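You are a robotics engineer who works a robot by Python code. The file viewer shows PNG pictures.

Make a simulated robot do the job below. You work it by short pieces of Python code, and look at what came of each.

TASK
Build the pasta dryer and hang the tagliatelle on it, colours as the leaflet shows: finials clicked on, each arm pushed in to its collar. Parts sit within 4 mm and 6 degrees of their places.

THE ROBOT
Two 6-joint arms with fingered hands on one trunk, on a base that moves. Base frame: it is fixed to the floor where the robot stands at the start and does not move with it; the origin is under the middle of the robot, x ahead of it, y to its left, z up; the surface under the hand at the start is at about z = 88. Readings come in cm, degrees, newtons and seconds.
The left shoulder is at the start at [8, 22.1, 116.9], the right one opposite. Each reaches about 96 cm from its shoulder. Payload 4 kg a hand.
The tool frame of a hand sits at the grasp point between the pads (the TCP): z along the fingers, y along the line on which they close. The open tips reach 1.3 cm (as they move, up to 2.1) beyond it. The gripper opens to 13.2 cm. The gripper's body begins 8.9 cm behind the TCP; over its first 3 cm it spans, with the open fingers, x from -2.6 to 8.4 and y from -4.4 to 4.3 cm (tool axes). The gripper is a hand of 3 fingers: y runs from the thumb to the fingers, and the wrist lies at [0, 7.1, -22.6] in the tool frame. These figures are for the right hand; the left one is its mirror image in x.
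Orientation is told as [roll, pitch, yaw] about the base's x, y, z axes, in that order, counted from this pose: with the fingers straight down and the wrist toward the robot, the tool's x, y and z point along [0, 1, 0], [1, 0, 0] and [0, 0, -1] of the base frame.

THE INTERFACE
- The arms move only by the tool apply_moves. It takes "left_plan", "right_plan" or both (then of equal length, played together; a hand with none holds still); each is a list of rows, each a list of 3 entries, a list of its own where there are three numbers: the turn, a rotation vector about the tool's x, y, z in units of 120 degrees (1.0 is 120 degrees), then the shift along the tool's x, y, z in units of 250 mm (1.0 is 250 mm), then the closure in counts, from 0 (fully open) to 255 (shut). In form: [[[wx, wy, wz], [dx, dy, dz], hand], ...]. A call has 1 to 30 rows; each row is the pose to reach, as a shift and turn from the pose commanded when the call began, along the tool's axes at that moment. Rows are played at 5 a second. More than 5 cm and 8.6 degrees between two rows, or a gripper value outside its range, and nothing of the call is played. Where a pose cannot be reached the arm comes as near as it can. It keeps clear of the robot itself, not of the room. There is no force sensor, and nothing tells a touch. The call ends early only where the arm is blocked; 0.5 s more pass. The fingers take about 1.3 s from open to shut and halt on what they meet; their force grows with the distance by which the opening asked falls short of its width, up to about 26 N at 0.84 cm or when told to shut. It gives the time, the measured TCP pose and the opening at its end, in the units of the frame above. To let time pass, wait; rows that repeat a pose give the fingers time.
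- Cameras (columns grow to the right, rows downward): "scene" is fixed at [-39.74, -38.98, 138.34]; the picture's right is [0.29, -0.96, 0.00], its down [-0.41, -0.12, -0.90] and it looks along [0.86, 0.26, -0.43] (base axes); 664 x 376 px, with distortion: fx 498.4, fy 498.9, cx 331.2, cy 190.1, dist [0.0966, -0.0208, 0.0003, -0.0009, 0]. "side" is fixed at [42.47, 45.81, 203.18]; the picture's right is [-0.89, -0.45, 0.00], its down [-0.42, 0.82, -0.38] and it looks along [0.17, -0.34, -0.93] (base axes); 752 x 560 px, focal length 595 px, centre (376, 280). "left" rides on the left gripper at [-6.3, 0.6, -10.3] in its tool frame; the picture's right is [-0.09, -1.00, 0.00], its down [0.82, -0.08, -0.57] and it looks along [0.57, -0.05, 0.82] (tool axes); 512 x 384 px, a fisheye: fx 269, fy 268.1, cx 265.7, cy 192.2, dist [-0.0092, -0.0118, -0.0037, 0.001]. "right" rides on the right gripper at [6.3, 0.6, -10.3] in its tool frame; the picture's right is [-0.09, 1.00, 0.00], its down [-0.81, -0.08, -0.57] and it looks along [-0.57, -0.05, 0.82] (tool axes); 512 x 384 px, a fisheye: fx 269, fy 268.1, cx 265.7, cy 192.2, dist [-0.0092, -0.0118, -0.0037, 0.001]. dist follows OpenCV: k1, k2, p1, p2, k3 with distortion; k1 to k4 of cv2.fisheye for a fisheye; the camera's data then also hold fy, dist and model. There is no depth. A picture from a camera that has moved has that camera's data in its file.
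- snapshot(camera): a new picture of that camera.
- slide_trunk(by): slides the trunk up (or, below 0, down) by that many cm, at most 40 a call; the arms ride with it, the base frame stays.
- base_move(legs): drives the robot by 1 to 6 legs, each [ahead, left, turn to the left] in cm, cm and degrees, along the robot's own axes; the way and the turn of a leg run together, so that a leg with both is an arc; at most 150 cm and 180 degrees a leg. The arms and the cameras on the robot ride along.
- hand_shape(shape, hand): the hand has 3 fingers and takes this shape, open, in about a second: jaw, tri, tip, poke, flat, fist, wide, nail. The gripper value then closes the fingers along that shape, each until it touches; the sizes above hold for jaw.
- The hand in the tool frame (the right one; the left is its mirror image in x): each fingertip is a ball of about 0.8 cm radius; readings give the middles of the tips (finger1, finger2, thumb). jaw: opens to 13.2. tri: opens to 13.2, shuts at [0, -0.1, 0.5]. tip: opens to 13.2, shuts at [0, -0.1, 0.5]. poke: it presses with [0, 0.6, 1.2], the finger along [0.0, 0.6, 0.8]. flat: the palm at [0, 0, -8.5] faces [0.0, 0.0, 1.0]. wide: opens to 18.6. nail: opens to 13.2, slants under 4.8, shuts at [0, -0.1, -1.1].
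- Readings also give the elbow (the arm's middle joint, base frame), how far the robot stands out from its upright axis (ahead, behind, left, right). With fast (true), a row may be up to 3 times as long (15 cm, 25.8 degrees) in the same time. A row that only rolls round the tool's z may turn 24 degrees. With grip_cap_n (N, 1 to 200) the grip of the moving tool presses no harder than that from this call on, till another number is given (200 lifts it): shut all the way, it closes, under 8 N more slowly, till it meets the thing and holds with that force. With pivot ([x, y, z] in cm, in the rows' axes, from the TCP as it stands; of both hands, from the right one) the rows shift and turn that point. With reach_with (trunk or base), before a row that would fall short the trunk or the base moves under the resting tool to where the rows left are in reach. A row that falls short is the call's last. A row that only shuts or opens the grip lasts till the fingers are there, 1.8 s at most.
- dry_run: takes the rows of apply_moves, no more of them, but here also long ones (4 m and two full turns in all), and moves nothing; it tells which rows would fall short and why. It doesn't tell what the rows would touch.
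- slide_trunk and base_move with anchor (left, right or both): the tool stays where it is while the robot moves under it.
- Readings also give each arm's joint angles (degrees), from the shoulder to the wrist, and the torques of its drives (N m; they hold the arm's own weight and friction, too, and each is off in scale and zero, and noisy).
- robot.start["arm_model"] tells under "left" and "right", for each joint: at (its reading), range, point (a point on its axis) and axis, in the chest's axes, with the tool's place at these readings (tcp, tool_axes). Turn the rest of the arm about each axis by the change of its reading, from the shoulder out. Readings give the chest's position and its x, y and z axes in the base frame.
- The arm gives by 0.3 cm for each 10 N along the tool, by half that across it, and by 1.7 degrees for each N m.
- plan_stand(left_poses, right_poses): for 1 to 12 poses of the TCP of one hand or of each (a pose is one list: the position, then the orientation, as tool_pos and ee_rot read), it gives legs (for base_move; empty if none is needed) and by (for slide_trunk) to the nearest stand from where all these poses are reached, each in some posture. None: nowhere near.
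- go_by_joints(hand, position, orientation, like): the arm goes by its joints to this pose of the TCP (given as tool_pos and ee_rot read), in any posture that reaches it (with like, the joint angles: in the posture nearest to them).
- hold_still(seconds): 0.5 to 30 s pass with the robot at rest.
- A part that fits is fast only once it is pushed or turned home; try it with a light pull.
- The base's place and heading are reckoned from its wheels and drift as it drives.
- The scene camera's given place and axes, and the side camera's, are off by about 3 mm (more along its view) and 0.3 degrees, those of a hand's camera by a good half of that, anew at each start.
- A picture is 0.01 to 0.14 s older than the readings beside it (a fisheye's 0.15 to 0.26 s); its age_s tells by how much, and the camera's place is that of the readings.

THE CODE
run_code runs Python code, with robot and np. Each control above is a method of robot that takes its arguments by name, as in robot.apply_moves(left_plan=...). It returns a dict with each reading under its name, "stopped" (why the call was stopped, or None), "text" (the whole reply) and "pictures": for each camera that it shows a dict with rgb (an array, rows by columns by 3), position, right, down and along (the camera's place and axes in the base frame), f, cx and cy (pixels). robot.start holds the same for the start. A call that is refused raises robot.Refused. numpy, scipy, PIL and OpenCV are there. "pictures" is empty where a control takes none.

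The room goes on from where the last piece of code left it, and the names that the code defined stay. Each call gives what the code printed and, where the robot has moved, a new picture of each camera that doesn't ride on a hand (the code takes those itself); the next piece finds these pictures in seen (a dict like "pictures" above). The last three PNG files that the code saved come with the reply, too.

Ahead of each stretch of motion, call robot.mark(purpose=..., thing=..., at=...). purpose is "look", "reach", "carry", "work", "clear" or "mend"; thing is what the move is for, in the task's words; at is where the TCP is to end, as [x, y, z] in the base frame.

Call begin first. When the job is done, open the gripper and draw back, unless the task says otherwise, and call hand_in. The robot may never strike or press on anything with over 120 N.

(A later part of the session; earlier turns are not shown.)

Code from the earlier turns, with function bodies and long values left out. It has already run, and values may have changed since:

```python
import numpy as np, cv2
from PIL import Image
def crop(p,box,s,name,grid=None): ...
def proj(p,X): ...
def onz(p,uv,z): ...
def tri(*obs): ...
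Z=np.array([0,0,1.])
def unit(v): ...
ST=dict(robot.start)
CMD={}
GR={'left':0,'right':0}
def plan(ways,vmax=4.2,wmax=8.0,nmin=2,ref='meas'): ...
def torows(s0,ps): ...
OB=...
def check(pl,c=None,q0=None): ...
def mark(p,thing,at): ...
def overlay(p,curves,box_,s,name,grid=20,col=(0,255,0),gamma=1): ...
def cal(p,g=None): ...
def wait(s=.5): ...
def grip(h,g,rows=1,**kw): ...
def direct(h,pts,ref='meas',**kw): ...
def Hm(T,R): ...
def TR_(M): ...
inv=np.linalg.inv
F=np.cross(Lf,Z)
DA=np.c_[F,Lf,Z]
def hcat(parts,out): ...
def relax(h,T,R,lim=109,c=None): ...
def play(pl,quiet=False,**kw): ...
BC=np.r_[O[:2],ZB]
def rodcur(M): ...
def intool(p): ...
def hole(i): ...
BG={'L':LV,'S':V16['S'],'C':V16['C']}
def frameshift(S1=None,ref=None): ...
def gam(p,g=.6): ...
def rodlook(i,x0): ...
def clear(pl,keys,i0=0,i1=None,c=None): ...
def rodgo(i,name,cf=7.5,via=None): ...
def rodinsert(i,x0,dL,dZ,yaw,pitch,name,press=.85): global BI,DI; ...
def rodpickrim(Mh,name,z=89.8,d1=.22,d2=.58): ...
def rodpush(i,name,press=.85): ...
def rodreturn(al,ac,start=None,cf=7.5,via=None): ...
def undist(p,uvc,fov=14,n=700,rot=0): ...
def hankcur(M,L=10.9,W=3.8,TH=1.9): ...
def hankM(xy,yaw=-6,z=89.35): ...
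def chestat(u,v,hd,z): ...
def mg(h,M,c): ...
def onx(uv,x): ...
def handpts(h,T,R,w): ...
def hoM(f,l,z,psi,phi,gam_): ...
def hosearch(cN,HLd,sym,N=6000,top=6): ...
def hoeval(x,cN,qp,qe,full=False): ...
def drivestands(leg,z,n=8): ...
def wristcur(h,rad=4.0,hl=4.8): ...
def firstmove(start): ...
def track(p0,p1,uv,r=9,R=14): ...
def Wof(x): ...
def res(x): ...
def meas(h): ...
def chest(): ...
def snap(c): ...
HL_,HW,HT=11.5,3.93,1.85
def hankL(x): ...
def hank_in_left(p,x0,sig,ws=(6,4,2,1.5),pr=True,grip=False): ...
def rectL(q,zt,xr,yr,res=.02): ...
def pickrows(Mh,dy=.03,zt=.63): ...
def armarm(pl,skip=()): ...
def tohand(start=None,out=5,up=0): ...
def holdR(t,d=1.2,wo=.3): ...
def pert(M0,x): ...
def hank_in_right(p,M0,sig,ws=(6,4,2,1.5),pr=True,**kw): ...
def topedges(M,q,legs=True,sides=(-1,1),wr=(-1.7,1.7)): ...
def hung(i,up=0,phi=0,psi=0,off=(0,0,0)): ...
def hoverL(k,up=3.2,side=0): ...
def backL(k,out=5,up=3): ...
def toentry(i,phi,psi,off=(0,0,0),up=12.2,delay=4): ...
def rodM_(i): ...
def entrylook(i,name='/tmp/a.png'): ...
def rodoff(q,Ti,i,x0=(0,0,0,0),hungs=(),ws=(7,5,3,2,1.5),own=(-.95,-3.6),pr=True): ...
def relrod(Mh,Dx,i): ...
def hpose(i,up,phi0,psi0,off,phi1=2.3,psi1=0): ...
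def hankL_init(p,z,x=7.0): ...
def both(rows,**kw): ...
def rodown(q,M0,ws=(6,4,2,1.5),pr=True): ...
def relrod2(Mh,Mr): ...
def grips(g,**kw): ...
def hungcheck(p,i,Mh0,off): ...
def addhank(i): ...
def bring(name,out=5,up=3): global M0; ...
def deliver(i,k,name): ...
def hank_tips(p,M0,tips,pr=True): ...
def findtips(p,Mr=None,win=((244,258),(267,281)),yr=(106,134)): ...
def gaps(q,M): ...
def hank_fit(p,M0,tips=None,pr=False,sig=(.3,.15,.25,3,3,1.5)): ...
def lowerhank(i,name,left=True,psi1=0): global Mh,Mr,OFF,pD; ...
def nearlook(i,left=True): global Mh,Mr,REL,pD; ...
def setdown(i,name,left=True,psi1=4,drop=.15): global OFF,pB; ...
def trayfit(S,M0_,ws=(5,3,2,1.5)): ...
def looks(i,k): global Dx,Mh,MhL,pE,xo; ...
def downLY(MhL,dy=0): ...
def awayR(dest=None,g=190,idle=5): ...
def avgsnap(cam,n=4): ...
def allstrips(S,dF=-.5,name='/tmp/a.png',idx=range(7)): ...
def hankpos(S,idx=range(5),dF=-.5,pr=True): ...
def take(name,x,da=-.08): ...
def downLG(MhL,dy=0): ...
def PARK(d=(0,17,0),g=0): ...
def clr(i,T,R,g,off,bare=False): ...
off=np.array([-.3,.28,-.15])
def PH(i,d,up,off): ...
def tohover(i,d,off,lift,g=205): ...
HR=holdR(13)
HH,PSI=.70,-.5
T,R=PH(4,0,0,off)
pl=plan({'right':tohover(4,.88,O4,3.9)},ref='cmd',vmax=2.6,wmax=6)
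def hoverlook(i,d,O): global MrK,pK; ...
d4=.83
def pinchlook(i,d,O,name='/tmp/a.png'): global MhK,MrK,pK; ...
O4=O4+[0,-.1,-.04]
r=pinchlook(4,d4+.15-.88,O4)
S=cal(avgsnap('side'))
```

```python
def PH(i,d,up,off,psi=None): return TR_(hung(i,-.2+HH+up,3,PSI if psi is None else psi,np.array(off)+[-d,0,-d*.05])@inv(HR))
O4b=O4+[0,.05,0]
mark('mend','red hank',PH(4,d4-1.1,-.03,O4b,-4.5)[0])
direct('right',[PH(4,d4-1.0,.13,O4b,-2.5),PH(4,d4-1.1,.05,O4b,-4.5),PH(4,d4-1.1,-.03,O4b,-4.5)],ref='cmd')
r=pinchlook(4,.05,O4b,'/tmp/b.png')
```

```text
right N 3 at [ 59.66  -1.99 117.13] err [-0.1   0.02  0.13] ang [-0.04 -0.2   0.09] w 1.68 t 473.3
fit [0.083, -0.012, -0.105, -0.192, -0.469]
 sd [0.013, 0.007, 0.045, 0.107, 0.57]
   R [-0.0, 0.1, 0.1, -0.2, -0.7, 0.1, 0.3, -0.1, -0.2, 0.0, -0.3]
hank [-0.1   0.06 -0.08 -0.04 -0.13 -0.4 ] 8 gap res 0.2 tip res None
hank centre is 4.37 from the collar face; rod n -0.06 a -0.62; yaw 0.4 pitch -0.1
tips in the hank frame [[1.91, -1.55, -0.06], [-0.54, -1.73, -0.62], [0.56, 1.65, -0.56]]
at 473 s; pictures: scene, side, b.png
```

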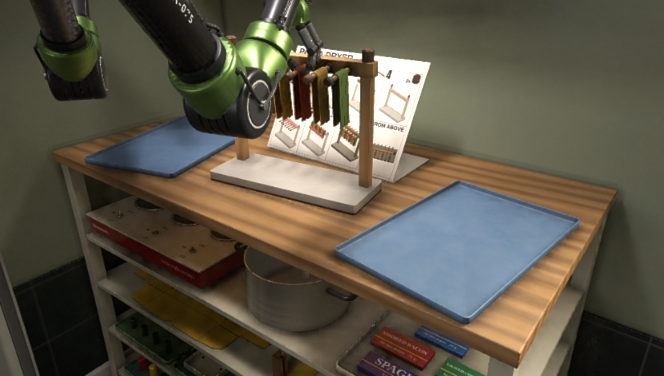

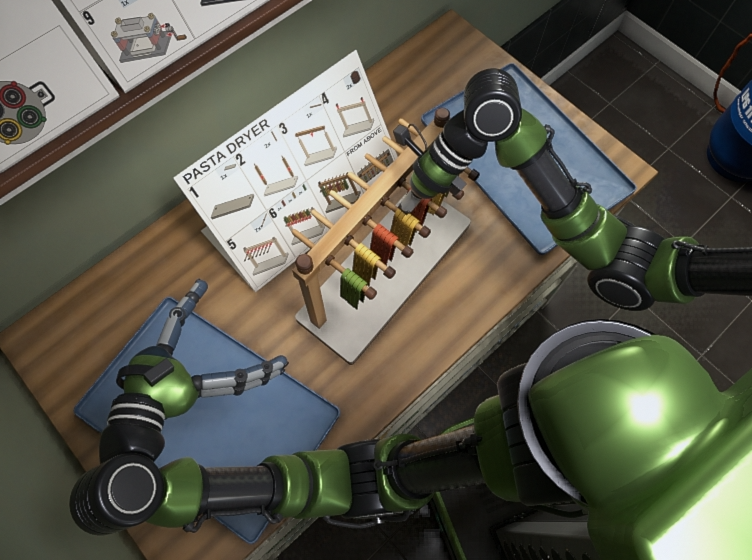

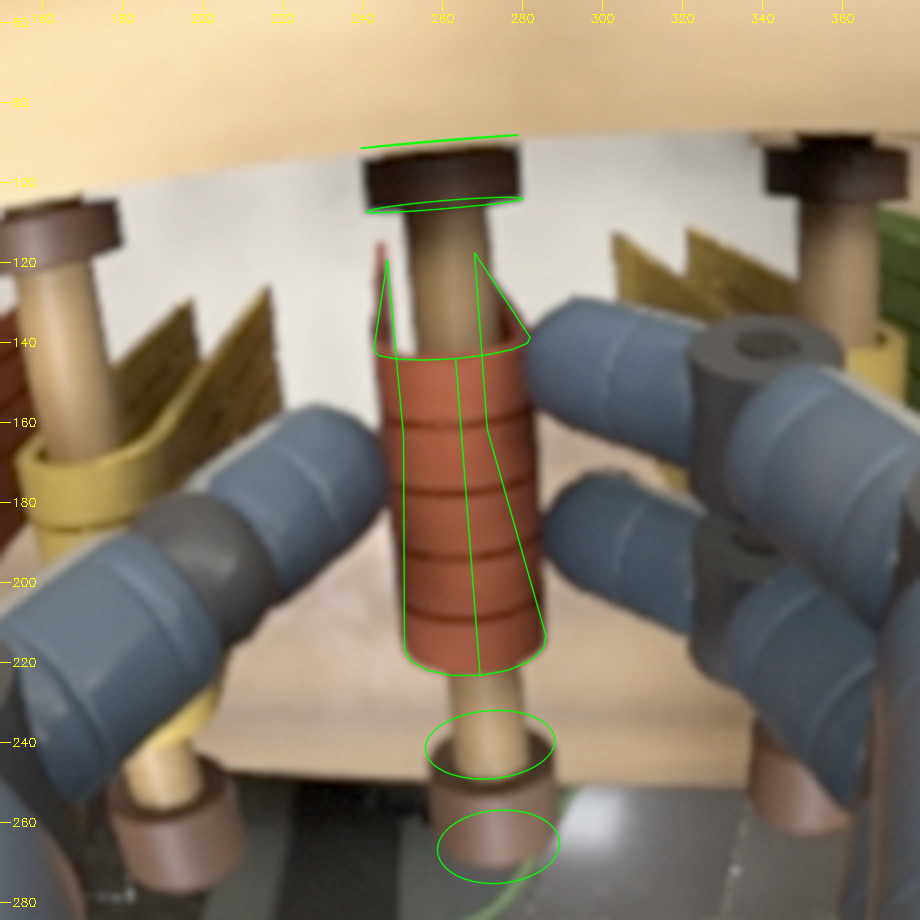

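```python
def letgo(g=208):
    T,R=CMD['right'];GR['right']=218
    both({'right':[(T,R,213),(T,R,g)]})
mark('clear','red hank',CMD['right'][0]);letgo(206)
O3=np.array([-.42,.24,-.13]);d3=.78
def tohover(i,d,off,lift,g=None):
    T,R=CMD['right'];B=PH(i,d,2.5,off);up=unit(-R[:,2]*.4+Z)
    A=(T+1.2*up,R);A2=(T+lift*up,relax('right',T+lift*up,R,109));B1=(B[0]+.5*Z+(A2[0]-B[0])*[.2,.2,0],B[1])
    return [A+(None,2.2),A2+(None,1.4),B1+(g,),B+(g,1.6)]
pl=plan({'right':tohover(3,d3,O3,2.9)},ref='cmd',vmax=2.4,wmax=6);check(pl)
print([clear({'right':[w]},['hank4','hank5','hank3','hank2'],0)[0] for w in pl['right']])
mark('mend','yellow hank',pl['right'][-1][0]);play(pl);wait()
xr=hoverlook(3,d3,O3);frameshift()
S=cal(avgsnap('side'));hankpos(S,(0,1,2,6))
```

```text
right N 2 at [ 59.67  -1.98 117.11] err [-0.09  0.03  0.11] ang [ 0.18 -0.14  0.18] w 2.37 t 474.5
right N 6 margin 6 maxdq 2 min|q6| 107 qend [ -41.   35.    0.  100.   38. -107.  115.] {'beam': (1.9, 0, 0), 'rod1': (4.9, 6, 5), 'rod2': (1.0, 6, 2), 'rod3': (-0.5, 0, 5), 'rod4': (0.1, 0, 0), 'rod5': (-0.1, 0, 4), 'rod6': (4.1, 0, 34), 'hank1': (5.1, 6, 5), 'hank2': (1.2, 6, 2), 'hank3': (-0.2, 0, 5), 'hank4': (0.1, 1, 0), 'hank5': (0.1, 0, 4), 'hank6': (4.2, 0, 34)}
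 arm-arm 26.1 6
[-0.2, 0.1, 0.1, 1.1, 1.0, 1.2, 0.7]
right N 6 at [ 59.38   2.84 119.47] err [-0.09  0.11  0.  ] ang [ 0.12  0.08 -0.23] w 2.38 t 476.3
fit [0.076, 0.033, 0.138, 0.27, -0.073]
 sd [0.013, 0.006, 0.048, 0.099, 0.585]
   R [-0.1, 0.1, -0.2, 0.1, -0.7, 0.3, 0.4, -0.2, 0.2, -0.4, 0.6]
 finial L [-0.59 -0.04] 0.97 finial R [-0.64 -0.01] 0.93
0 G collar 210 hank 482 883 knob 953 off centre 1.01 by knob 0.98
1 Y collar 217 hank 360 772 knob 965 off centre -0.25 by knob -0.25
2 R collar 215 hank 376 774 knob 960 off centre -0.12 by knob -0.18
6 G collar 170 hank 434 937 knob 962 off centre 1.20 by knob 1.43
at 477 s; pictures: scene, side, a.png, _t.png
```

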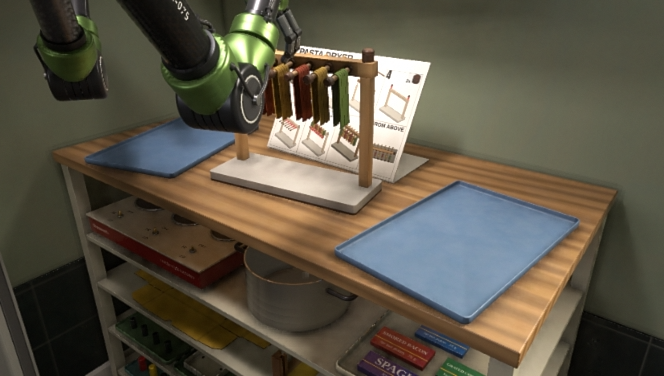

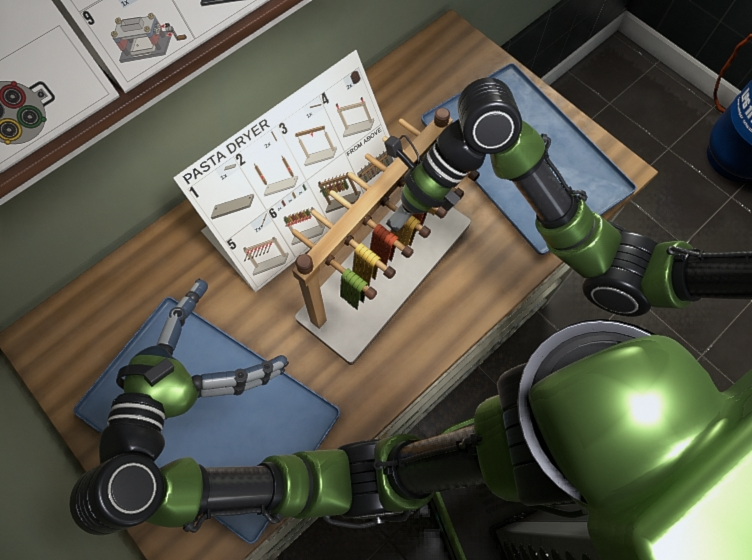

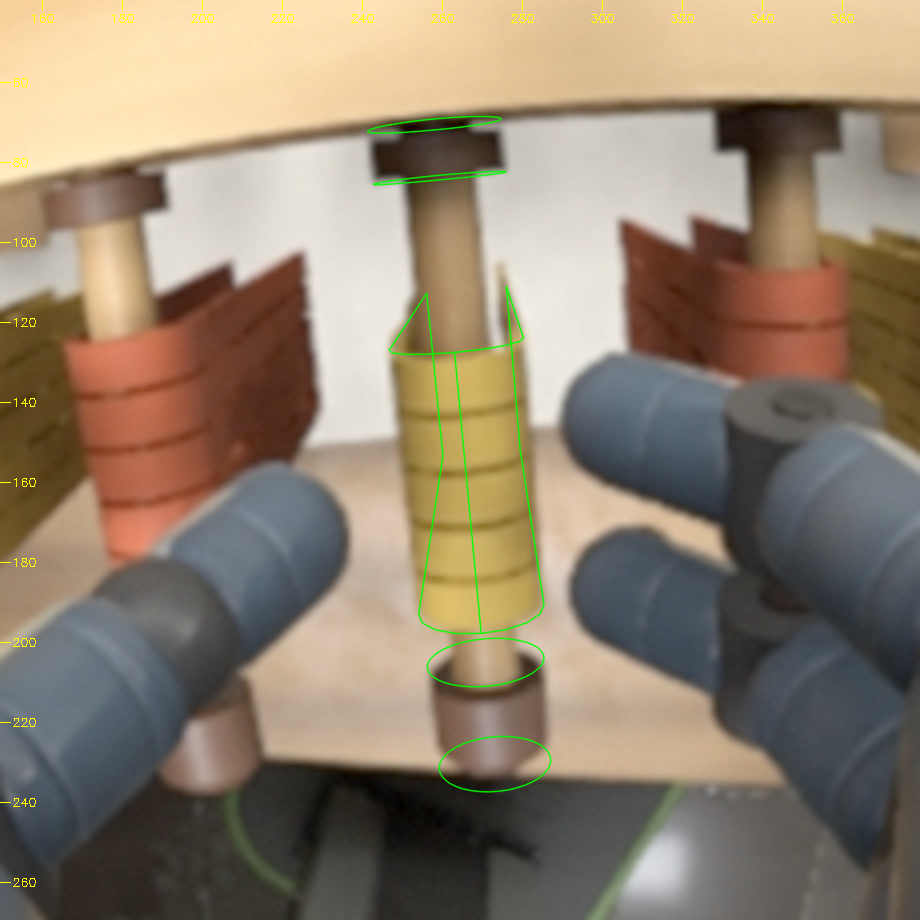

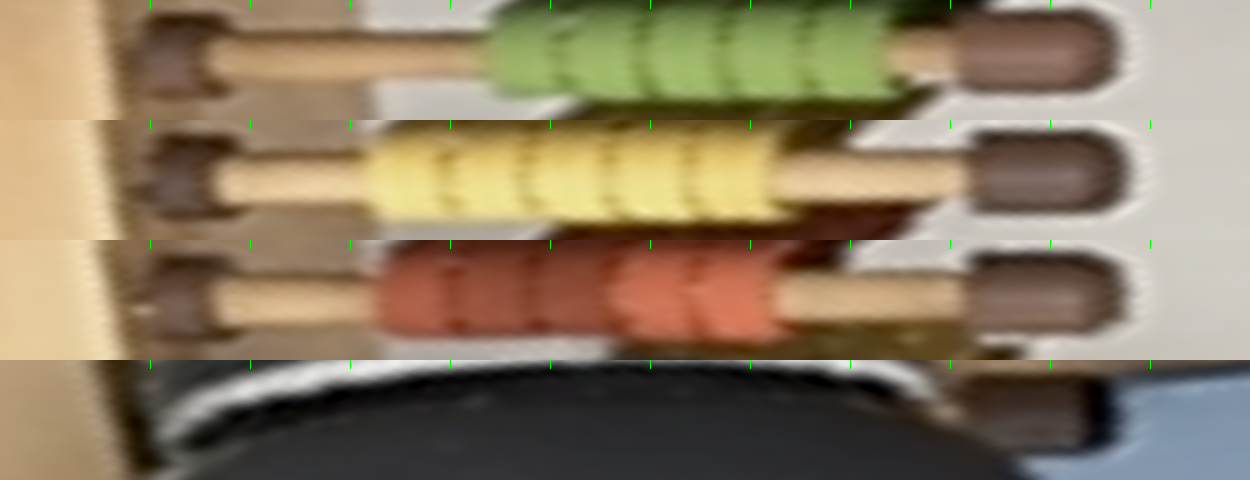

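```python
O3=np.array([-.38,.18,-.15])
mark('mend','yellow hank',PH(3,d3,0,O3)[0])
direct('right',[PH(3,d3,u,O3) for u in(2.0,1.2,.5,.12,0)],ref='cmd')
r=pinchlook(3,d3+.1,O3);frameshift()
```

```text
right N 5 at [ 59.64   2.55 116.95] err [ 0.02 -0.06 -0.  ] ang [ 0.12  0.08 -0.23] w 2.38 t 478.3
fit [0.008, 0.076, 0.045, 0.227, -1.727]
 sd [0.009, 0.006, 0.054, 0.103, 0.63]
   R [0.0, 0.0, 0.1, -0.1, 0.4, -0.1, -0.2, -0.0, 0.1, -1.4, 0.2]
hank [ 0.03 -0.01  0.12  0.02 -3.09 -0.07] 8 gap res 0.2 tip res None
hank centre is 5.03 from the collar face; rod n 0.01 a -0.82; yaw 0.1 pitch -3.1
tips in the hank frame [[1.51, -2.15, -0.55], [-0.84, -2.17, -1.08], [0.21, 2.13, -0.75]]
 finial L [-0.6  -0.04] 0.96 finial R [-0.64 -0.  ] 0.94
at 479 s; pictures: scene, side, a.png
```

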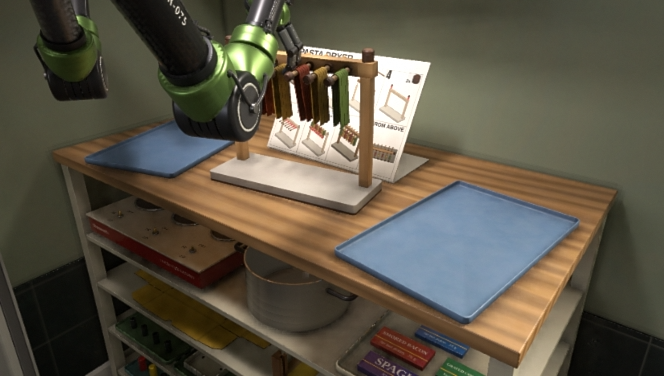

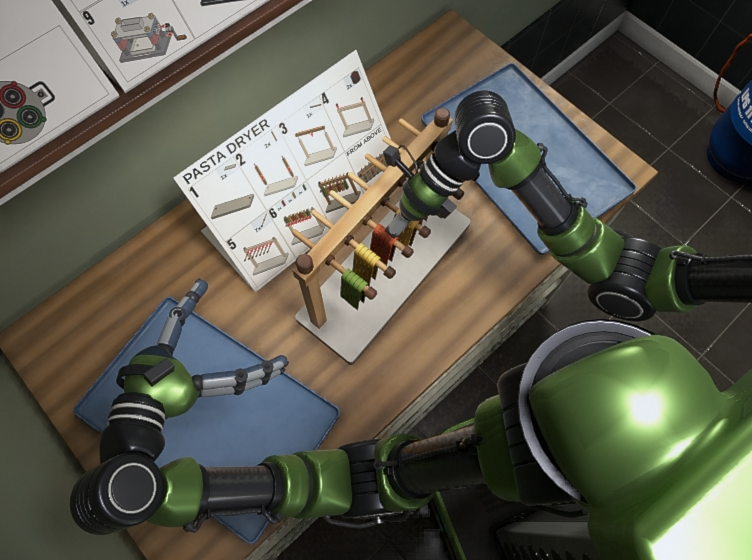

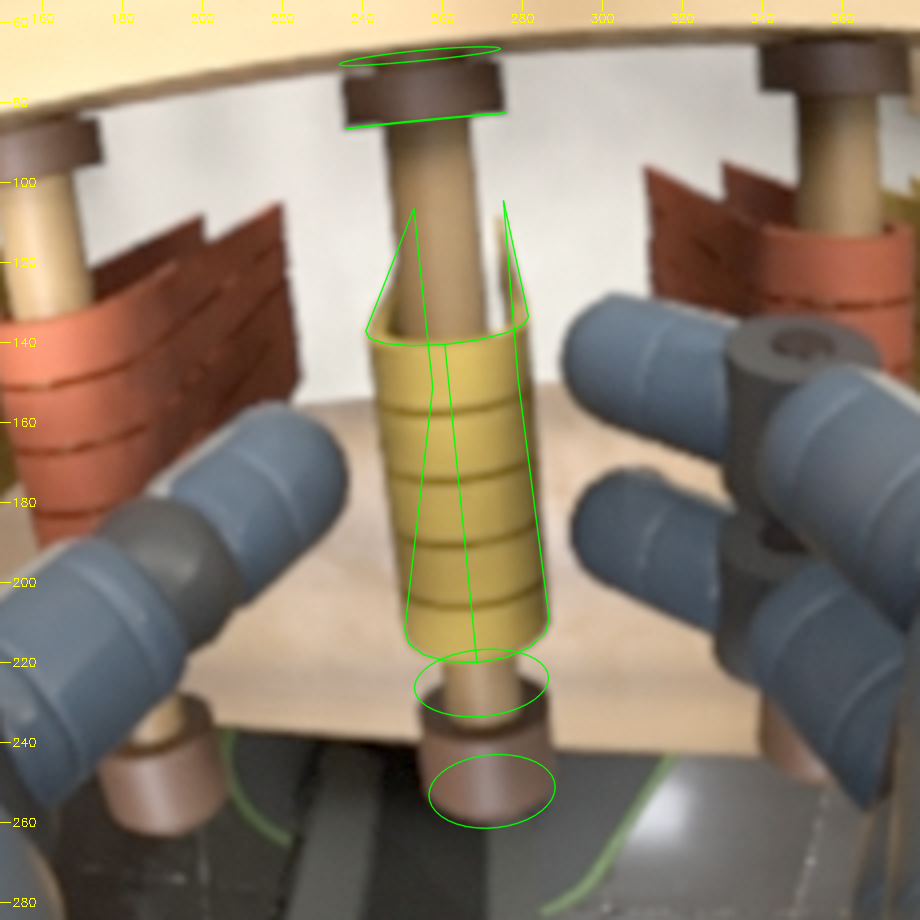

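```python
mark('mend','yellow hank',PH(3,d3-1.0,0,O3)[0])
grip('right',255,grip_cap_n=3)
direct('right',[PH(3,d3-s,u,O3) for s,u in((0,.15),(.2,.27),(.6,.28),(.92,.2),(1.0,.08),(1.0,.02))],ref='cmd')
r=pinchlook(3,0,O3);frameshift()
```

```text
right w 1.54 [[1.28, 1.7, 0.44], [-1.12, 1.69, 0.61], [0.05, -1.75, 0.42]] [ 59.64   2.55 116.96]
right N 6 at [ 60.56   2.5  116.98] err [-0.03  0.09 -0.04] ang [ 0.12  0.08 -0.23] w 1.61 t 481.5
fit [-0.001, 0.076, -0.024, -0.066, -2.202]
 sd [0.015, 0.007, 0.06, 0.108, 0.592]
   R [0.0, 0.2, -0.2, 0.0, -0.4, 0.3, 0.0, 0.9, -0.3, -1.1, 0.3]
hank [ 0.06  0.02  0.03 -0.02 -0.16  0.08] 8 gap res 0.1 tip res None
hank centre is 4.16 from the collar face; rod n -0.02 a -0.73; yaw -0.1 pitch -0.2
tips in the hank frame [[1.66, -1.74, -0.45], [-0.6, -1.79, -0.97], [0.51, 1.66, -0.58]]
 finial L [-0.58 -0.04] 0.97 finial R [-0.66 -0.01] 0.9
at 482 s; pictures: scene, side, a.png
```

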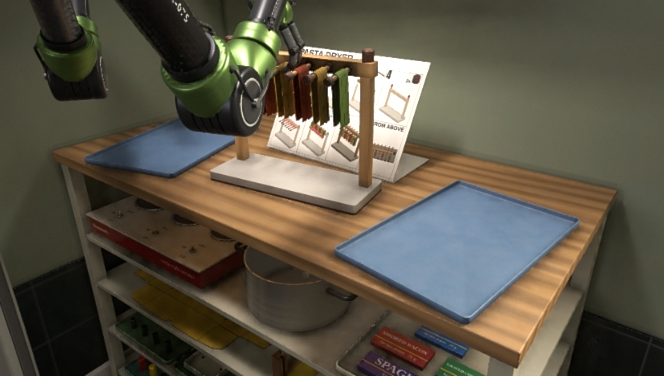

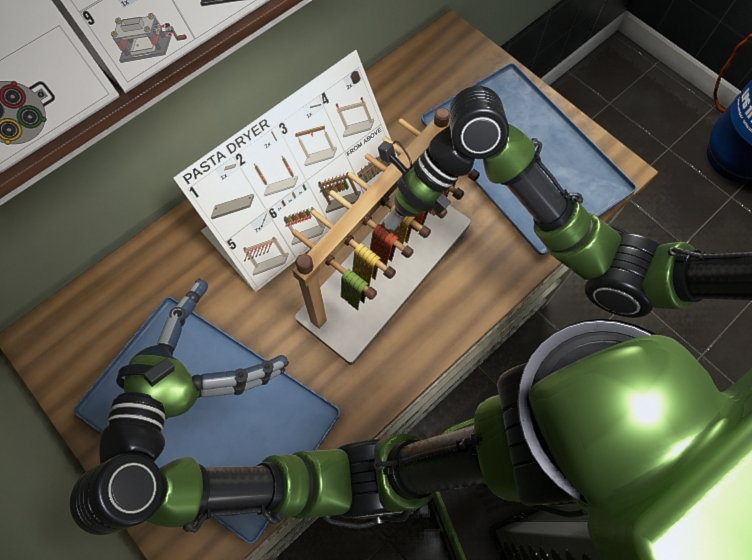

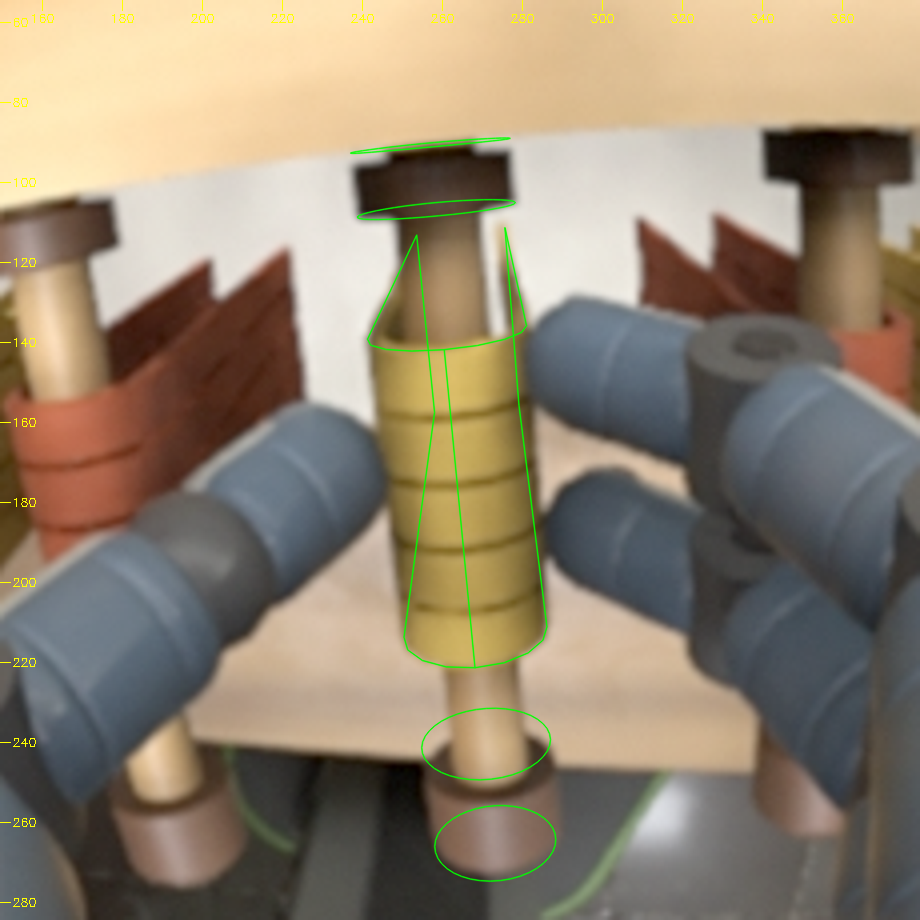

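```python
mark('clear','yellow hank',CMD['right'][0]);letgo(206)
O0=np.array([-.3,.42,-.15]);d0=1.15
pl=plan({'right':tohover(0,d0,O0,3.0)},ref='cmd',vmax=3,wmax=6);check(pl)
cl=[clear({'right':[w]},['hank0','hank1','hank3','hank2','finL','postL'],0)[0] for w in pl['right']];print(cl)
assert min(cl[3:])>.6
mark('mend','green hank',pl['right'][-1][0]);play(pl);wait()
xr=hoverlook(0,d0,O0);frameshift()
S=cal(avgsnap('side'));hankpos(S,(3,4,5,6))
```

```text
right N 2 at [ 60.56   2.52 116.97] err [-0.03  0.11 -0.05] ang [ 0.12  0.08 -0.23] w 2.48 t 482.7
right N 9 margin 8 maxdq 4 min|q6| 97 qend [-55.  40.   0.  91.  29. -97. 122.] {'postL': (4.8, 9, 2), 'beam': (2.0, 0, 0), 'finL': (4.7, 8, 2), 'rod0': (0.3, 9, 1), 'rod1': (0.5, 7, 1), 'rod2': (-0.2, 0, 5), 'rod3': (0.2, 2, 1), 'rod4': (-0.3, 0, 4), 'rod5': (3.7, 0, 7), 'hank0': (0.7, 9, 1), 'hank1': (0.9, 7, 1), 'hank2': (0.1, 0, 5), 'hank3': (0.2, 2, 1), 'hank4': (-0.1, 0, 4), 'hank5': (3.9, 0, 34)}
 arm-arm 12.5 9
[0.1, 0.2, 0.2, 1.2, 1.0, 1.0, 0.9, 0.9, 1.0, 0.7]
right N 9 at [ 62.1   16.43 119.36] err [ 0.04  0.04 -0.06] ang [ 0.02  0.1  -0.23] w 2.5 t 485.0
fit [-0.021, -0.091, 0.058, 0.312, -0.29]
 sd [0.011, 0.006, 0.055, 0.101, 0.63]
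   R [-0.0, 0.2, -0.1, -0.0, -0.6, 0.3, 0.2, 0.0, -0.1, -1.5, 0.3]
 finial L [-0.58 -0.05] 0.95 finial R [-0.64  0.  ] 0.94
3 Y collar 256 hank 381 802 knob 974 off centre -0.23 by knob -0.04
4 R collar 236 hank 527 731 knob 923 off centre 0.49 by knob -0.24
5 Y collar 170 hank 374 782 knob 910 off centre 0.38 by knob 0.40
6 G collar 215 hank 364 760 knob 960 off centre -0.26 by knob -0.32
at 486 s; pictures: scene, side, a.png, _t.png
```

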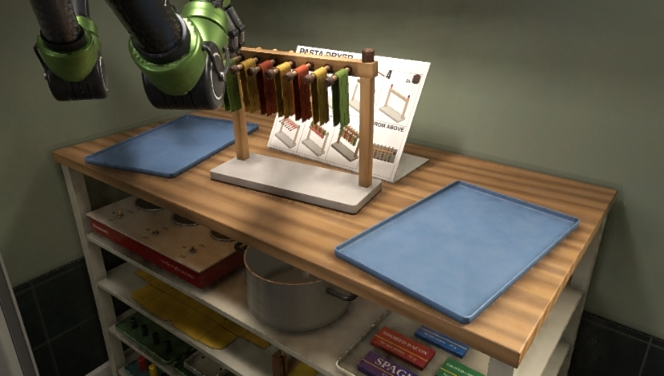

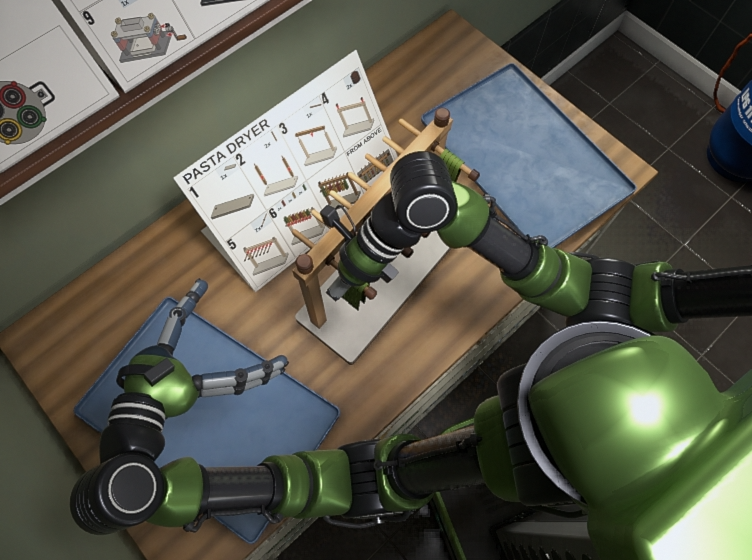

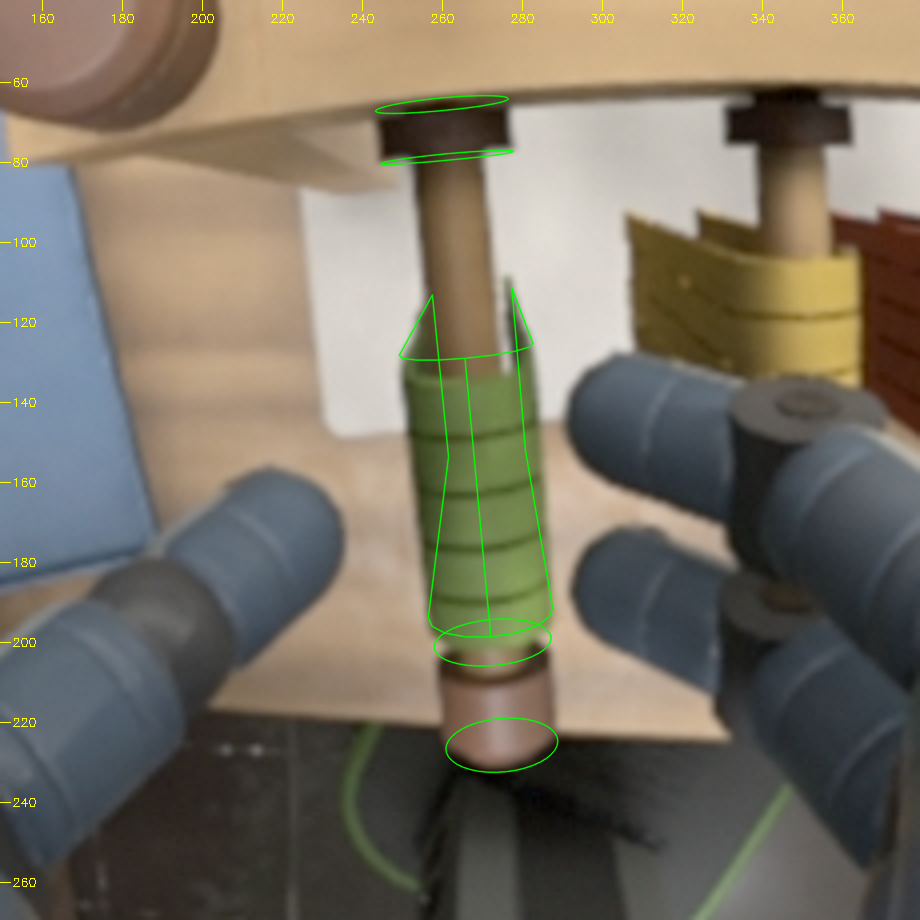

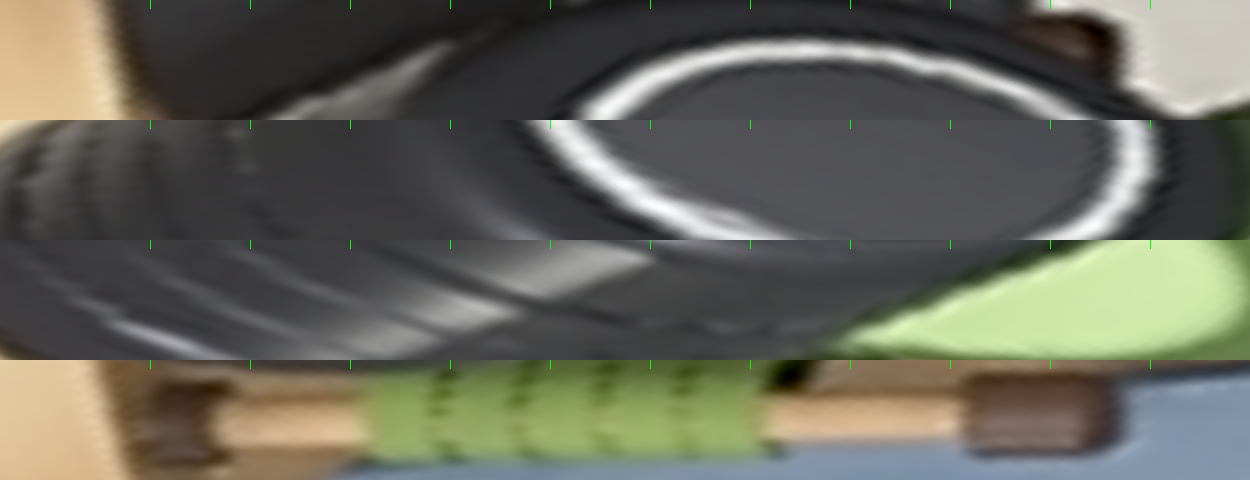

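```python
print(OB['leaflet'] if 'leaflet' in OB else OB.keys())
S=cal(avgsnap('side'));C=cal(avgsnap('scene'))
# rough place of the FROM ABOVE panel by triangulating side and scene
def ray(p,u):
    X=onz(p,np.array(u,float),90.);return p['position'],unit(X-p['position'])
o1,d1=ray(S,(376,166));o2,d2=ray(C,(384,155))
t=np.linalg.lstsq(np.c_[d1,-d2],o2-o1,rcond=None)[0];XL=(o1+t[0]*d1+o2+t[1]*d2)/2;print(XL,np.linalg.norm(o1+t[0]*d1-o2-t[1]*d2))
cand=[]
for k,v in list(globals().items()):
    vs=[(k,v)] if isinstance(v,dict) and 'rgb' in v else [(k+'.'+str(kk),vv) for kk,vv in v.items() if isinstance(vv,dict) and 'rgb' in vv] if isinstance(v,dict) else []
    for n_,p_ in vs:
        if p_['rgb'].shape[:2]==(384,512) and np.linalg.norm(p_['position'])>30:
            try:
                u=proj(p_,XL);dd=np.linalg.norm(XL-p_['position'])
                if 10<u[0]<502 and 10<u[1]<374 and (XL-p_['position'])@np.array(p_['along'])>0: cand.append((round(dd,1),n_,u.round(0),np.round(p_['position'],0),p_))
            except Exception as e: pass
cand.sort(key=lambda c:c[0])
for c_ in cand[:25]: print(c_[:4])
ims=[]
for c_ in cand[:12]:
    u=c_[2].astype(int);a=np.pad(c_[4]['rgb'],((60,60),(60,60),(0,0)))[u[1]:u[1]+120,u[0]:u[0]+120];ims.append(cv2.resize(a,None,fx=2.7,fy=2.7,interpolation=cv2.INTER_CUBIC))
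while len(ims)<12: ims.append(ims[0]*0)
Image.fromarray(np.vstack([np.hstack(ims[i:i+4]) for i in(0,4,8)])).save('/tmp/a.png')
```

```text
(array([ 84.27,  -4.28, 101.17]), array([[ 0.36, -0.82,  0.45],
       [ 0.93,  0.31, -0.17],
       [ 0.  ,  0.48,  0.88]]), array([21.2,  0.3, 15. ]))
Traceback (most recent call last):
  File "code3", line 28, in onz
    d=ray(p,uv); o=p['position']
  File "code240", line 5, in ray
    X=onz(p,np.array(u,float),90.);return p['position'],unit(X-p['position'])
  File "code3", line 28, in onz
    d=ray(p,uv); o=p['position']
  File "code240", line 5, in ray
    X=onz(p,np.array(u,float),90.);return p['position'],unit(X-p['position'])
RecursionError: maximum recursion depth exceeded
at 486 s; pictures: none, as the robot has not moved
```

```python
import linecache
L_=linecache.getlines('code3');print(''.join(L_[:34]))
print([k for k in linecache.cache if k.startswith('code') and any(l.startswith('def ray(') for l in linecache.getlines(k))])
```

```text
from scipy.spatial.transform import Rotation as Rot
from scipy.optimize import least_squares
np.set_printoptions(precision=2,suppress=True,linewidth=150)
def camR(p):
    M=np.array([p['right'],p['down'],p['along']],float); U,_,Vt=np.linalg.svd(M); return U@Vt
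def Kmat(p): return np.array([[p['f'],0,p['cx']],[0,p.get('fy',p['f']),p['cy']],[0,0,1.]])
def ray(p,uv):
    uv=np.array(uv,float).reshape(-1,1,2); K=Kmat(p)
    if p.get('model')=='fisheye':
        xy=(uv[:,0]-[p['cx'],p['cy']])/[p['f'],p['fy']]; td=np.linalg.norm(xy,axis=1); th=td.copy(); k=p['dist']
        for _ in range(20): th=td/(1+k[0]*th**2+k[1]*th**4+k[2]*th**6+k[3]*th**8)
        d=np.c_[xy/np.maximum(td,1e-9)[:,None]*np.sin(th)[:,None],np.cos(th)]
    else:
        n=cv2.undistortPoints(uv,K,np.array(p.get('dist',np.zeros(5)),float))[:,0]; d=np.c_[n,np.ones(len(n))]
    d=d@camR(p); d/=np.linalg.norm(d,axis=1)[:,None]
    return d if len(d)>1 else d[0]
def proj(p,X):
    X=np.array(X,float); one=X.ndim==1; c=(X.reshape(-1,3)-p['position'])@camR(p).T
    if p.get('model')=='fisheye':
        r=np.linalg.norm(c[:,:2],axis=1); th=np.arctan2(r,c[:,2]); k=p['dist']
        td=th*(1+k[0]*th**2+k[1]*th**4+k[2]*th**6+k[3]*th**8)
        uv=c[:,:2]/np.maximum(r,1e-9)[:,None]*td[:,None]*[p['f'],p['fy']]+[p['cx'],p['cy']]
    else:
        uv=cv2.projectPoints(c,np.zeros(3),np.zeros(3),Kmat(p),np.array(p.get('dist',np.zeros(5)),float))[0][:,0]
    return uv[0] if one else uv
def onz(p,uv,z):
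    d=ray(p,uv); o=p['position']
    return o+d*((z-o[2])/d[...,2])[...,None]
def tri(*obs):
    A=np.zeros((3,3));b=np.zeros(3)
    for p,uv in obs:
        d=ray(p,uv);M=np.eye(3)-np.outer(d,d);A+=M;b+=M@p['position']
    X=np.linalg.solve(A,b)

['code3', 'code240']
at 486 s; pictures: none, as the robot has not moved
```

```python
exec(''.join(L_[6:16]))
print(ray(S,(376,166)))
import re as _re
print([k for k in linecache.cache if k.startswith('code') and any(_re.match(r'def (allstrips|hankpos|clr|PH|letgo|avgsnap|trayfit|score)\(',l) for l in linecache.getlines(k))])
XL=tri((S,(376,166)),(C,(384,155)));XL=np.array(XL[0] if isinstance(XL,tuple) else XL);print(XL)
cand=[]
for k,v in list(globals().items()):
    vs=[(k,v)] if isinstance(v,dict) and 'rgb' in v else [(k+'.'+str(kk),vv) for kk,vv in v.items() if isinstance(vv,dict) and 'rgb' in vv] if isinstance(v,dict) else []
    for n_,p_ in vs:
        if p_['rgb'].shape[:2]==(384,512) and np.linalg.norm(p_['position'])>30:
            u=proj(p_,XL);dd=np.linalg.norm(XL-p_['position'])
            if 10<u[0]<502 and 10<u[1]<374 and (XL-p_['position'])@np.array(p_['along'])>0: cand.append((round(dd,1),n_,u.round(0),np.round(p_['position'],0),p_))
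cand.sort(key=lambda c:c[0])
for c_ in cand[:25]: print(c_[:4])
ims=[]
for c_ in cand[:12]:
    u=c_[2].astype(int);a=np.pad(c_[4]['rgb'],((60,60),(60,60),(0,0)))[u[1]:u[1]+120,u[0]:u[0]+120];ims.append(cv2.resize(a,None,fx=2.7,fy=2.7,interpolation=cv2.INTER_CUBIC))
while len(ims)<12: ims.append(ims[0]*0)
Image.fromarray(np.vstack([np.hstack(ims[i:i+4]) for i in(0,4,8)])).save('/tmp/a.png')
```

```text
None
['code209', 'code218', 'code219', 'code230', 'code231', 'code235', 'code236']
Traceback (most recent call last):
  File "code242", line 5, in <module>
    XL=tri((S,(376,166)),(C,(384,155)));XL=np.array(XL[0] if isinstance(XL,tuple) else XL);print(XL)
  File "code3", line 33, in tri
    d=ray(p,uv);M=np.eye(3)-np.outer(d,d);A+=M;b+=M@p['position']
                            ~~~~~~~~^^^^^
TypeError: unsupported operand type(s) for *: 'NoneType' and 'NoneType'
at 486 s; pictures: none, as the robot has not moved
```

```python
txt=''.join(L_);exec(txt[txt.index('def Kmat'):txt.index('def proj(')])
print(ray(S,(376,166)))
XL=tri((S,(376,166)),(C,(384,155)));XL=np.array(XL[0] if isinstance(XL,tuple) else XL);print(XL)
cand=[]
for k,v in list(globals().items()):
    vs=[(k,v)] if isinstance(v,dict) and 'rgb' in v else [(k+'.'+str(kk),vv) for kk,vv in v.items() if isinstance(vv,dict) and 'rgb' in vv] if isinstance(v,dict) else []
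    for n_,p_ in vs:
        if p_['rgb'].shape[:2]==(384,512) and np.linalg.norm(p_['position'])>30:
            u=proj(p_,XL);dd=np.linalg.norm(XL-p_['position'])
            if 10<u[0]<502 and 10<u[1]<374 and (XL-p_['position'])@np.array(p_['along'])>0: cand.append((round(dd,1),n_,u.round(0),np.round(p_['position'],0),p_))
cand.sort(key=lambda c:c[0])
for c_ in cand[:25]: print(c_[:4])
ims=[]
for c_ in cand[:12]:
    u=c_[2].astype(int);a=np.pad(c_[4]['rgb'],((60,60),(60,60),(0,0)))[u[1]:u[1]+120,u[0]:u[0]+120];ims.append(cv2.resize(a,None,fx=2.7,fy=2.7,interpolation=cv2.INTER_CUBIC))
while len(ims)<12: ims.append(ims[0]*0)
Image.fromarray(np.vstack([np.hstack(ims[i:i+4]) for i in(0,4,8)])).save('/tmp/a.png')
```

```text
[ 0.25 -0.48 -0.84]
[ 75.17 -17.66  92.98]
(np.float64(30.3), 'V9.R', array([264., 171.]), array([ 53., -15., 113.]))
(np.float64(31.7), 'V8v.R', array([265., 184.]), array([ 53., -15., 116.]))
(np.float64(31.9), 'V8.R', array([262., 186.]), array([ 53., -15., 116.]))
(np.float64(32.6), 'PLF', array([155., 175.]), array([ 48., -14., 111.]))
(np.float64(36.2), 'pa', array([490.,  76.]), array([ 46., -32., 109.]))
(np.float64(40.6), 'Va.L', array([340., 116.]), array([ 60., -10., 130.]))
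(np.float64(41.2), 'Vb.L', array([341., 117.]), array([ 60., -10., 131.]))
(np.float64(41.5), 'V15.L', array([339., 115.]), array([ 60., -10., 131.]))
(np.float64(44.1), 'V5.R', array([502., 153.]), array([ 60.,  20., 111.]))
(np.float64(46.5), 'PR4', array([485., 179.]), array([ 60.,  20., 116.]))
(np.float64(46.6), 'vs.R', array([484., 179.]), array([ 60.,  20., 116.]))
(np.float64(47.1), 'PR1', array([493., 158.]), array([ 36., -36., 112.]))
(np.float64(48.8), 'pA', array([447.,  13.]), array([ 67.,  15., 128.]))
(np.float64(52.1), 'pE', array([305.,  58.]), array([ 52., -16., 140.]))
(np.float64(54.1), 'p', array([389.,  31.]), array([ 61.,   4., 140.]))
(np.float64(58.4), 'p1', array([476.,  36.]), array([ 66.,   9., 144.]))
(np.float64(58.4), 'p2', array([476.,  36.]), array([ 66.,   9., 144.]))
(np.float64(59.5), 'V14.L', array([183., 225.]), array([ 66.,  24., 135.]))
(np.float64(60.5), 'V16.L', array([323.,  76.]), array([ 55.,  38., 106.]))
(np.float64(60.6), 'V.L', array([322.,  77.]), array([ 55.,  38., 106.]))
(np.float64(60.6), 'LV', array([322.,  77.]), array([ 55.,  38., 106.]))
(np.float64(60.6), 'BG.L', array([322.,  77.]), array([ 55.,  38., 106.]))
(np.float64(60.6), 'V0.L', array([322.,  77.]), array([ 55.,  38., 106.]))
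(np.float64(60.6), 'VIN.L', array([322.,  77.]), array([ 55.,  38., 106.]))
(np.float64(60.7), 'Vf.L', array([323.,  77.]), array([ 55.,  38., 106.]))
at 486 s; pictures: a.png
```

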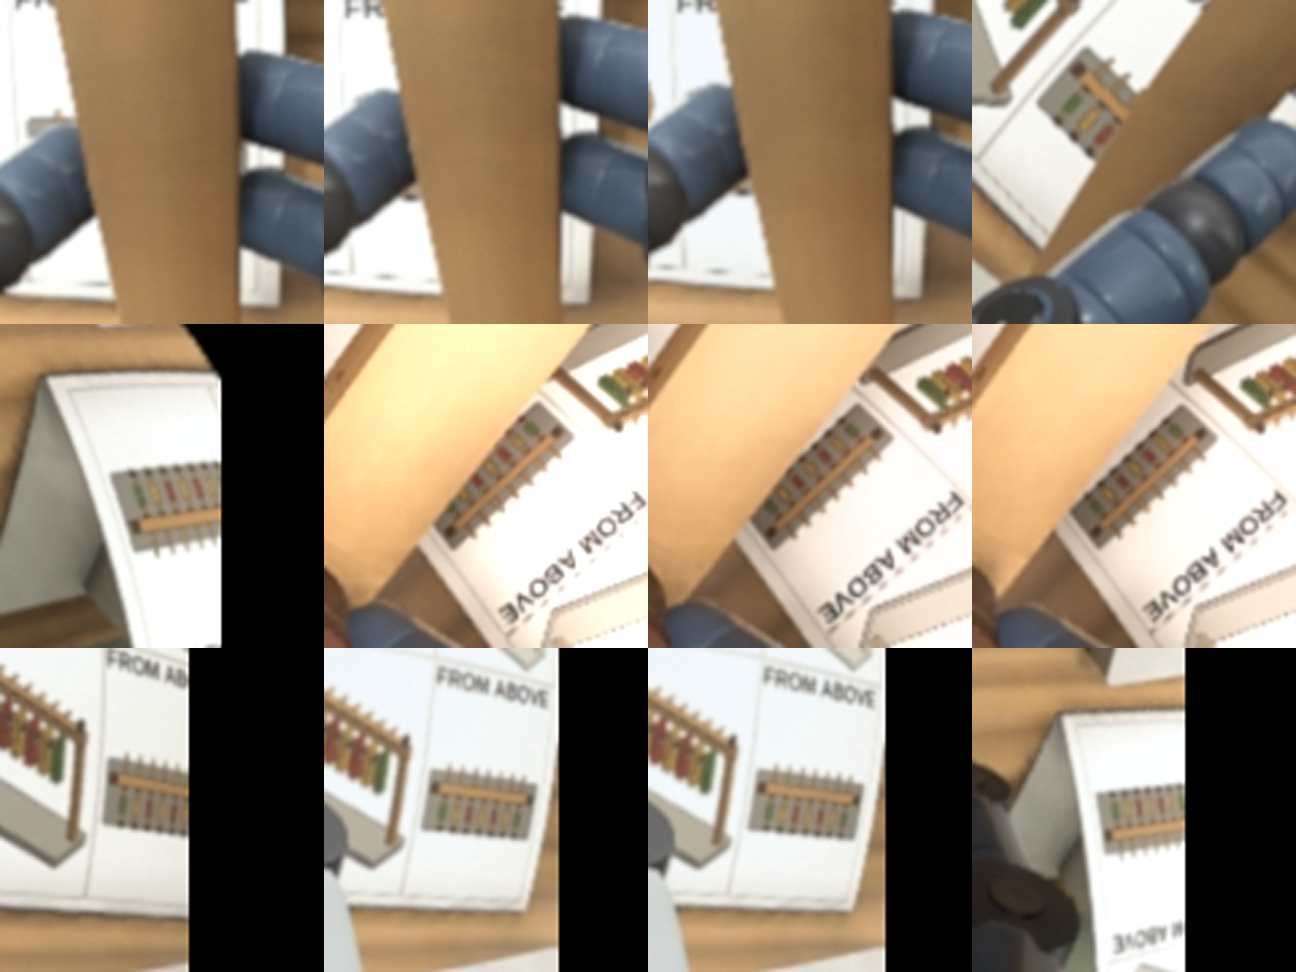

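```python
c0,Rl,_h=OB['leaflet'];nl=Rl[:,1];ul=-Rl[:,0];vl=Rl[:,2]
D_={c_[1]:c_[4] for c_ in cand}
X0=XL-nl*((XL-c0)@nl)
ims=[];names=['PLF','pa','V15.L','Va.L','PR4','V5.R','PR1']
us=np.arange(-5.5,5.5,.02);vs_=np.arange(3,-3,-.02)
for n_ in names+['S']:
    p_=D_[n_] if n_!='S' else BG['S']
    X=X0+us[None,:,None]*ul+vs_[:,None,None]*vl
    u=proj(p_,X.reshape(-1,3)).reshape(X.shape[:2]+(2,)).astype(np.float32)
    ims.append(cv2.remap(p_['rgb'],u[...,0],u[...,1],cv2.INTER_CUBIC))
Image.fromarray(np.vstack([np.hstack(ims[i:i+2]) for i in(0,2,4,6)])).save('/tmp/a.png')
```

```text
at 486 s; pictures: a.png
```

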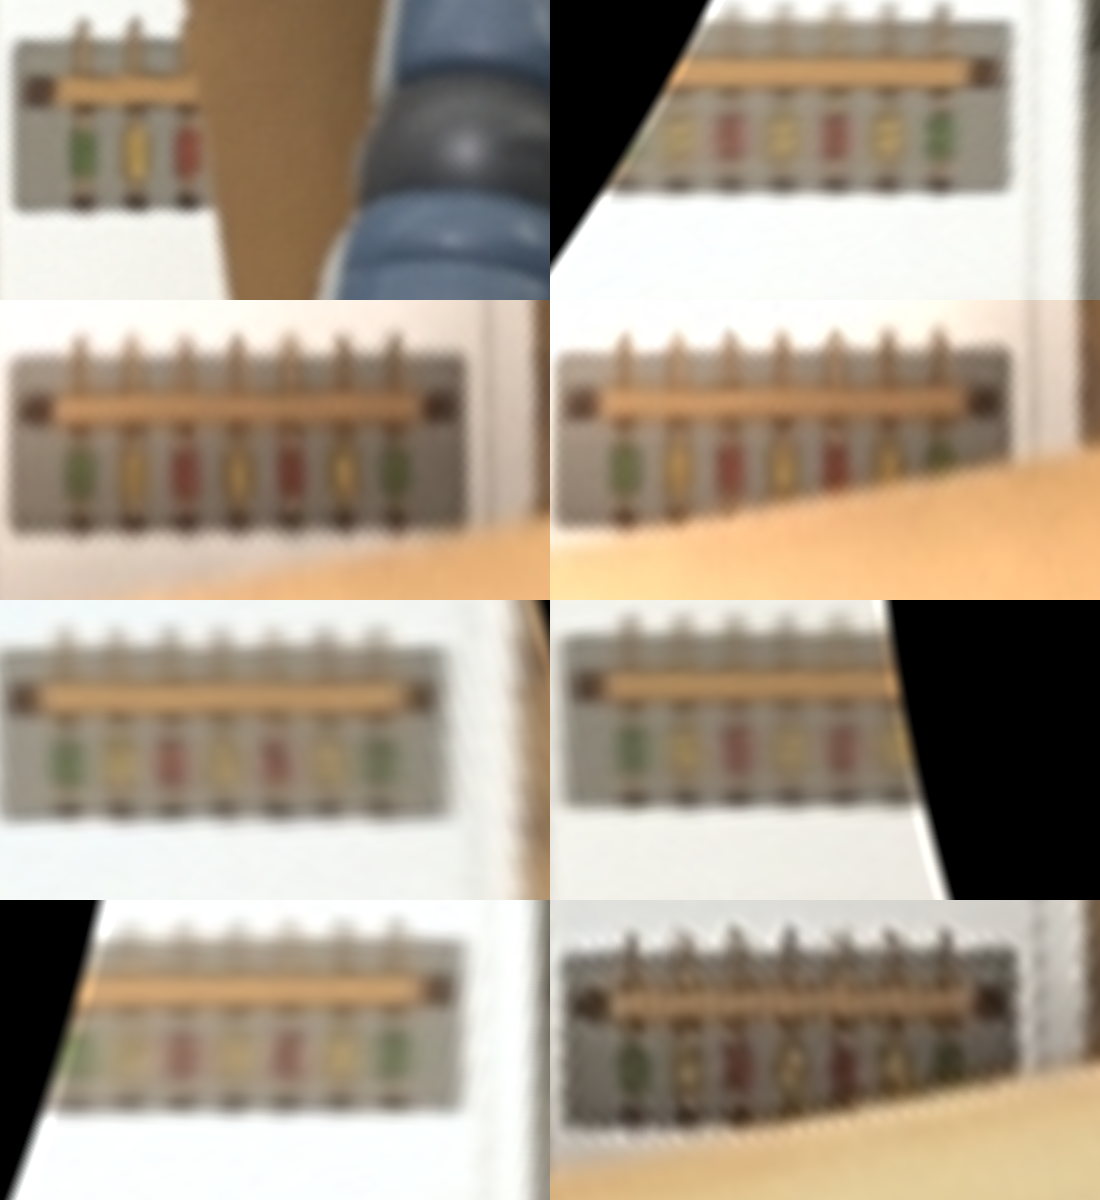

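```python
pitch=np.linalg.norm(hole(0)-hole(6))/6;print('pitch',pitch,'beam centre to hole',(BC-hole(3))@F)
def cen(v,lo,hi,th=.4):
    s=v[lo:hi];b=(s[:4].mean()+s[-4:].mean())/2;m=np.clip(s-b-(s.max()-b)*th,0,None);return lo+(m*np.arange(len(m))).sum()/m.sum()
cfg={'PLF':(0,91,{0:83,2:188}),'pa':(1,73,{2:181,4:285,6:389}),'V15.L':(2,110,{0:80,2:185,4:291,6:396}),'PR4':(4,98,{0:67,2:172,4:276,6:380}),'V5.R':(5,87,{0:82,2:187,4:292}),'PR1':(6,92,{2:181,4:288,6:394})}
for n_,(k,yb,xs) in cfg.items():
    a=ims[k].astype(float);r_,g_,b_=a[...,0],a[...,1],a[...,2];res=[];xc={}
    for i,x0 in xs.items():
        s=(g_-r_) if i in(0,6) else (r_-g_)
        yh=cen(s[:,x0-7:x0+8].mean(1),yb+27,yb+100);xc[i]=cen(s[int(yh)-12:int(yh)+12].mean(0),x0-25,x0+25)
        xm=x0+(26 if i<6 else -26);xm2=x0-26 if 0<i<6 and not(n_=='PLF') else xm
        if n_=='PLF' and i==2: xm=xm2=x0-26
        ybm=np.mean([cen((r_-b_)[:,x_-5:x_+6].mean(1),yb-30,yb+30) for x_ in(xm,xm2)]);res.append(yh-ybm)
    ks=sorted(xc);px=(xc[ks[-1]]-xc[ks[0]])/(ks[-1]-ks[0]);print(n_,round(px,1),(np.array(res)/px*pitch).round(2),round(np.mean(res)/px*pitch,2))
hcat([(crop,dict(rgb=ims[0]),(0,0,220,240),4),(crop,dict(rgb=ims[2]),(0,20,220,260),4)],'/tmp/a.png')
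```

```text
pitch 4.577000000000001 beam centre to hole 1.2255006007610605
PLF 52.6 [5.49 5.39] 5.44
pa 52.7 [5.63 5.69 5.53] 5.62
V15.L 52.5 [5.69 5.75 5.58 5.73] 5.69
PR4 53.2 [5.65 5.64 5.75 5.57] 5.65
V5.R 52.8 [5.55 5.56 5.56] 5.56
PR1 53.6 [5.57 5.58 5.49] 5.55
at 486 s; pictures: a.png
```

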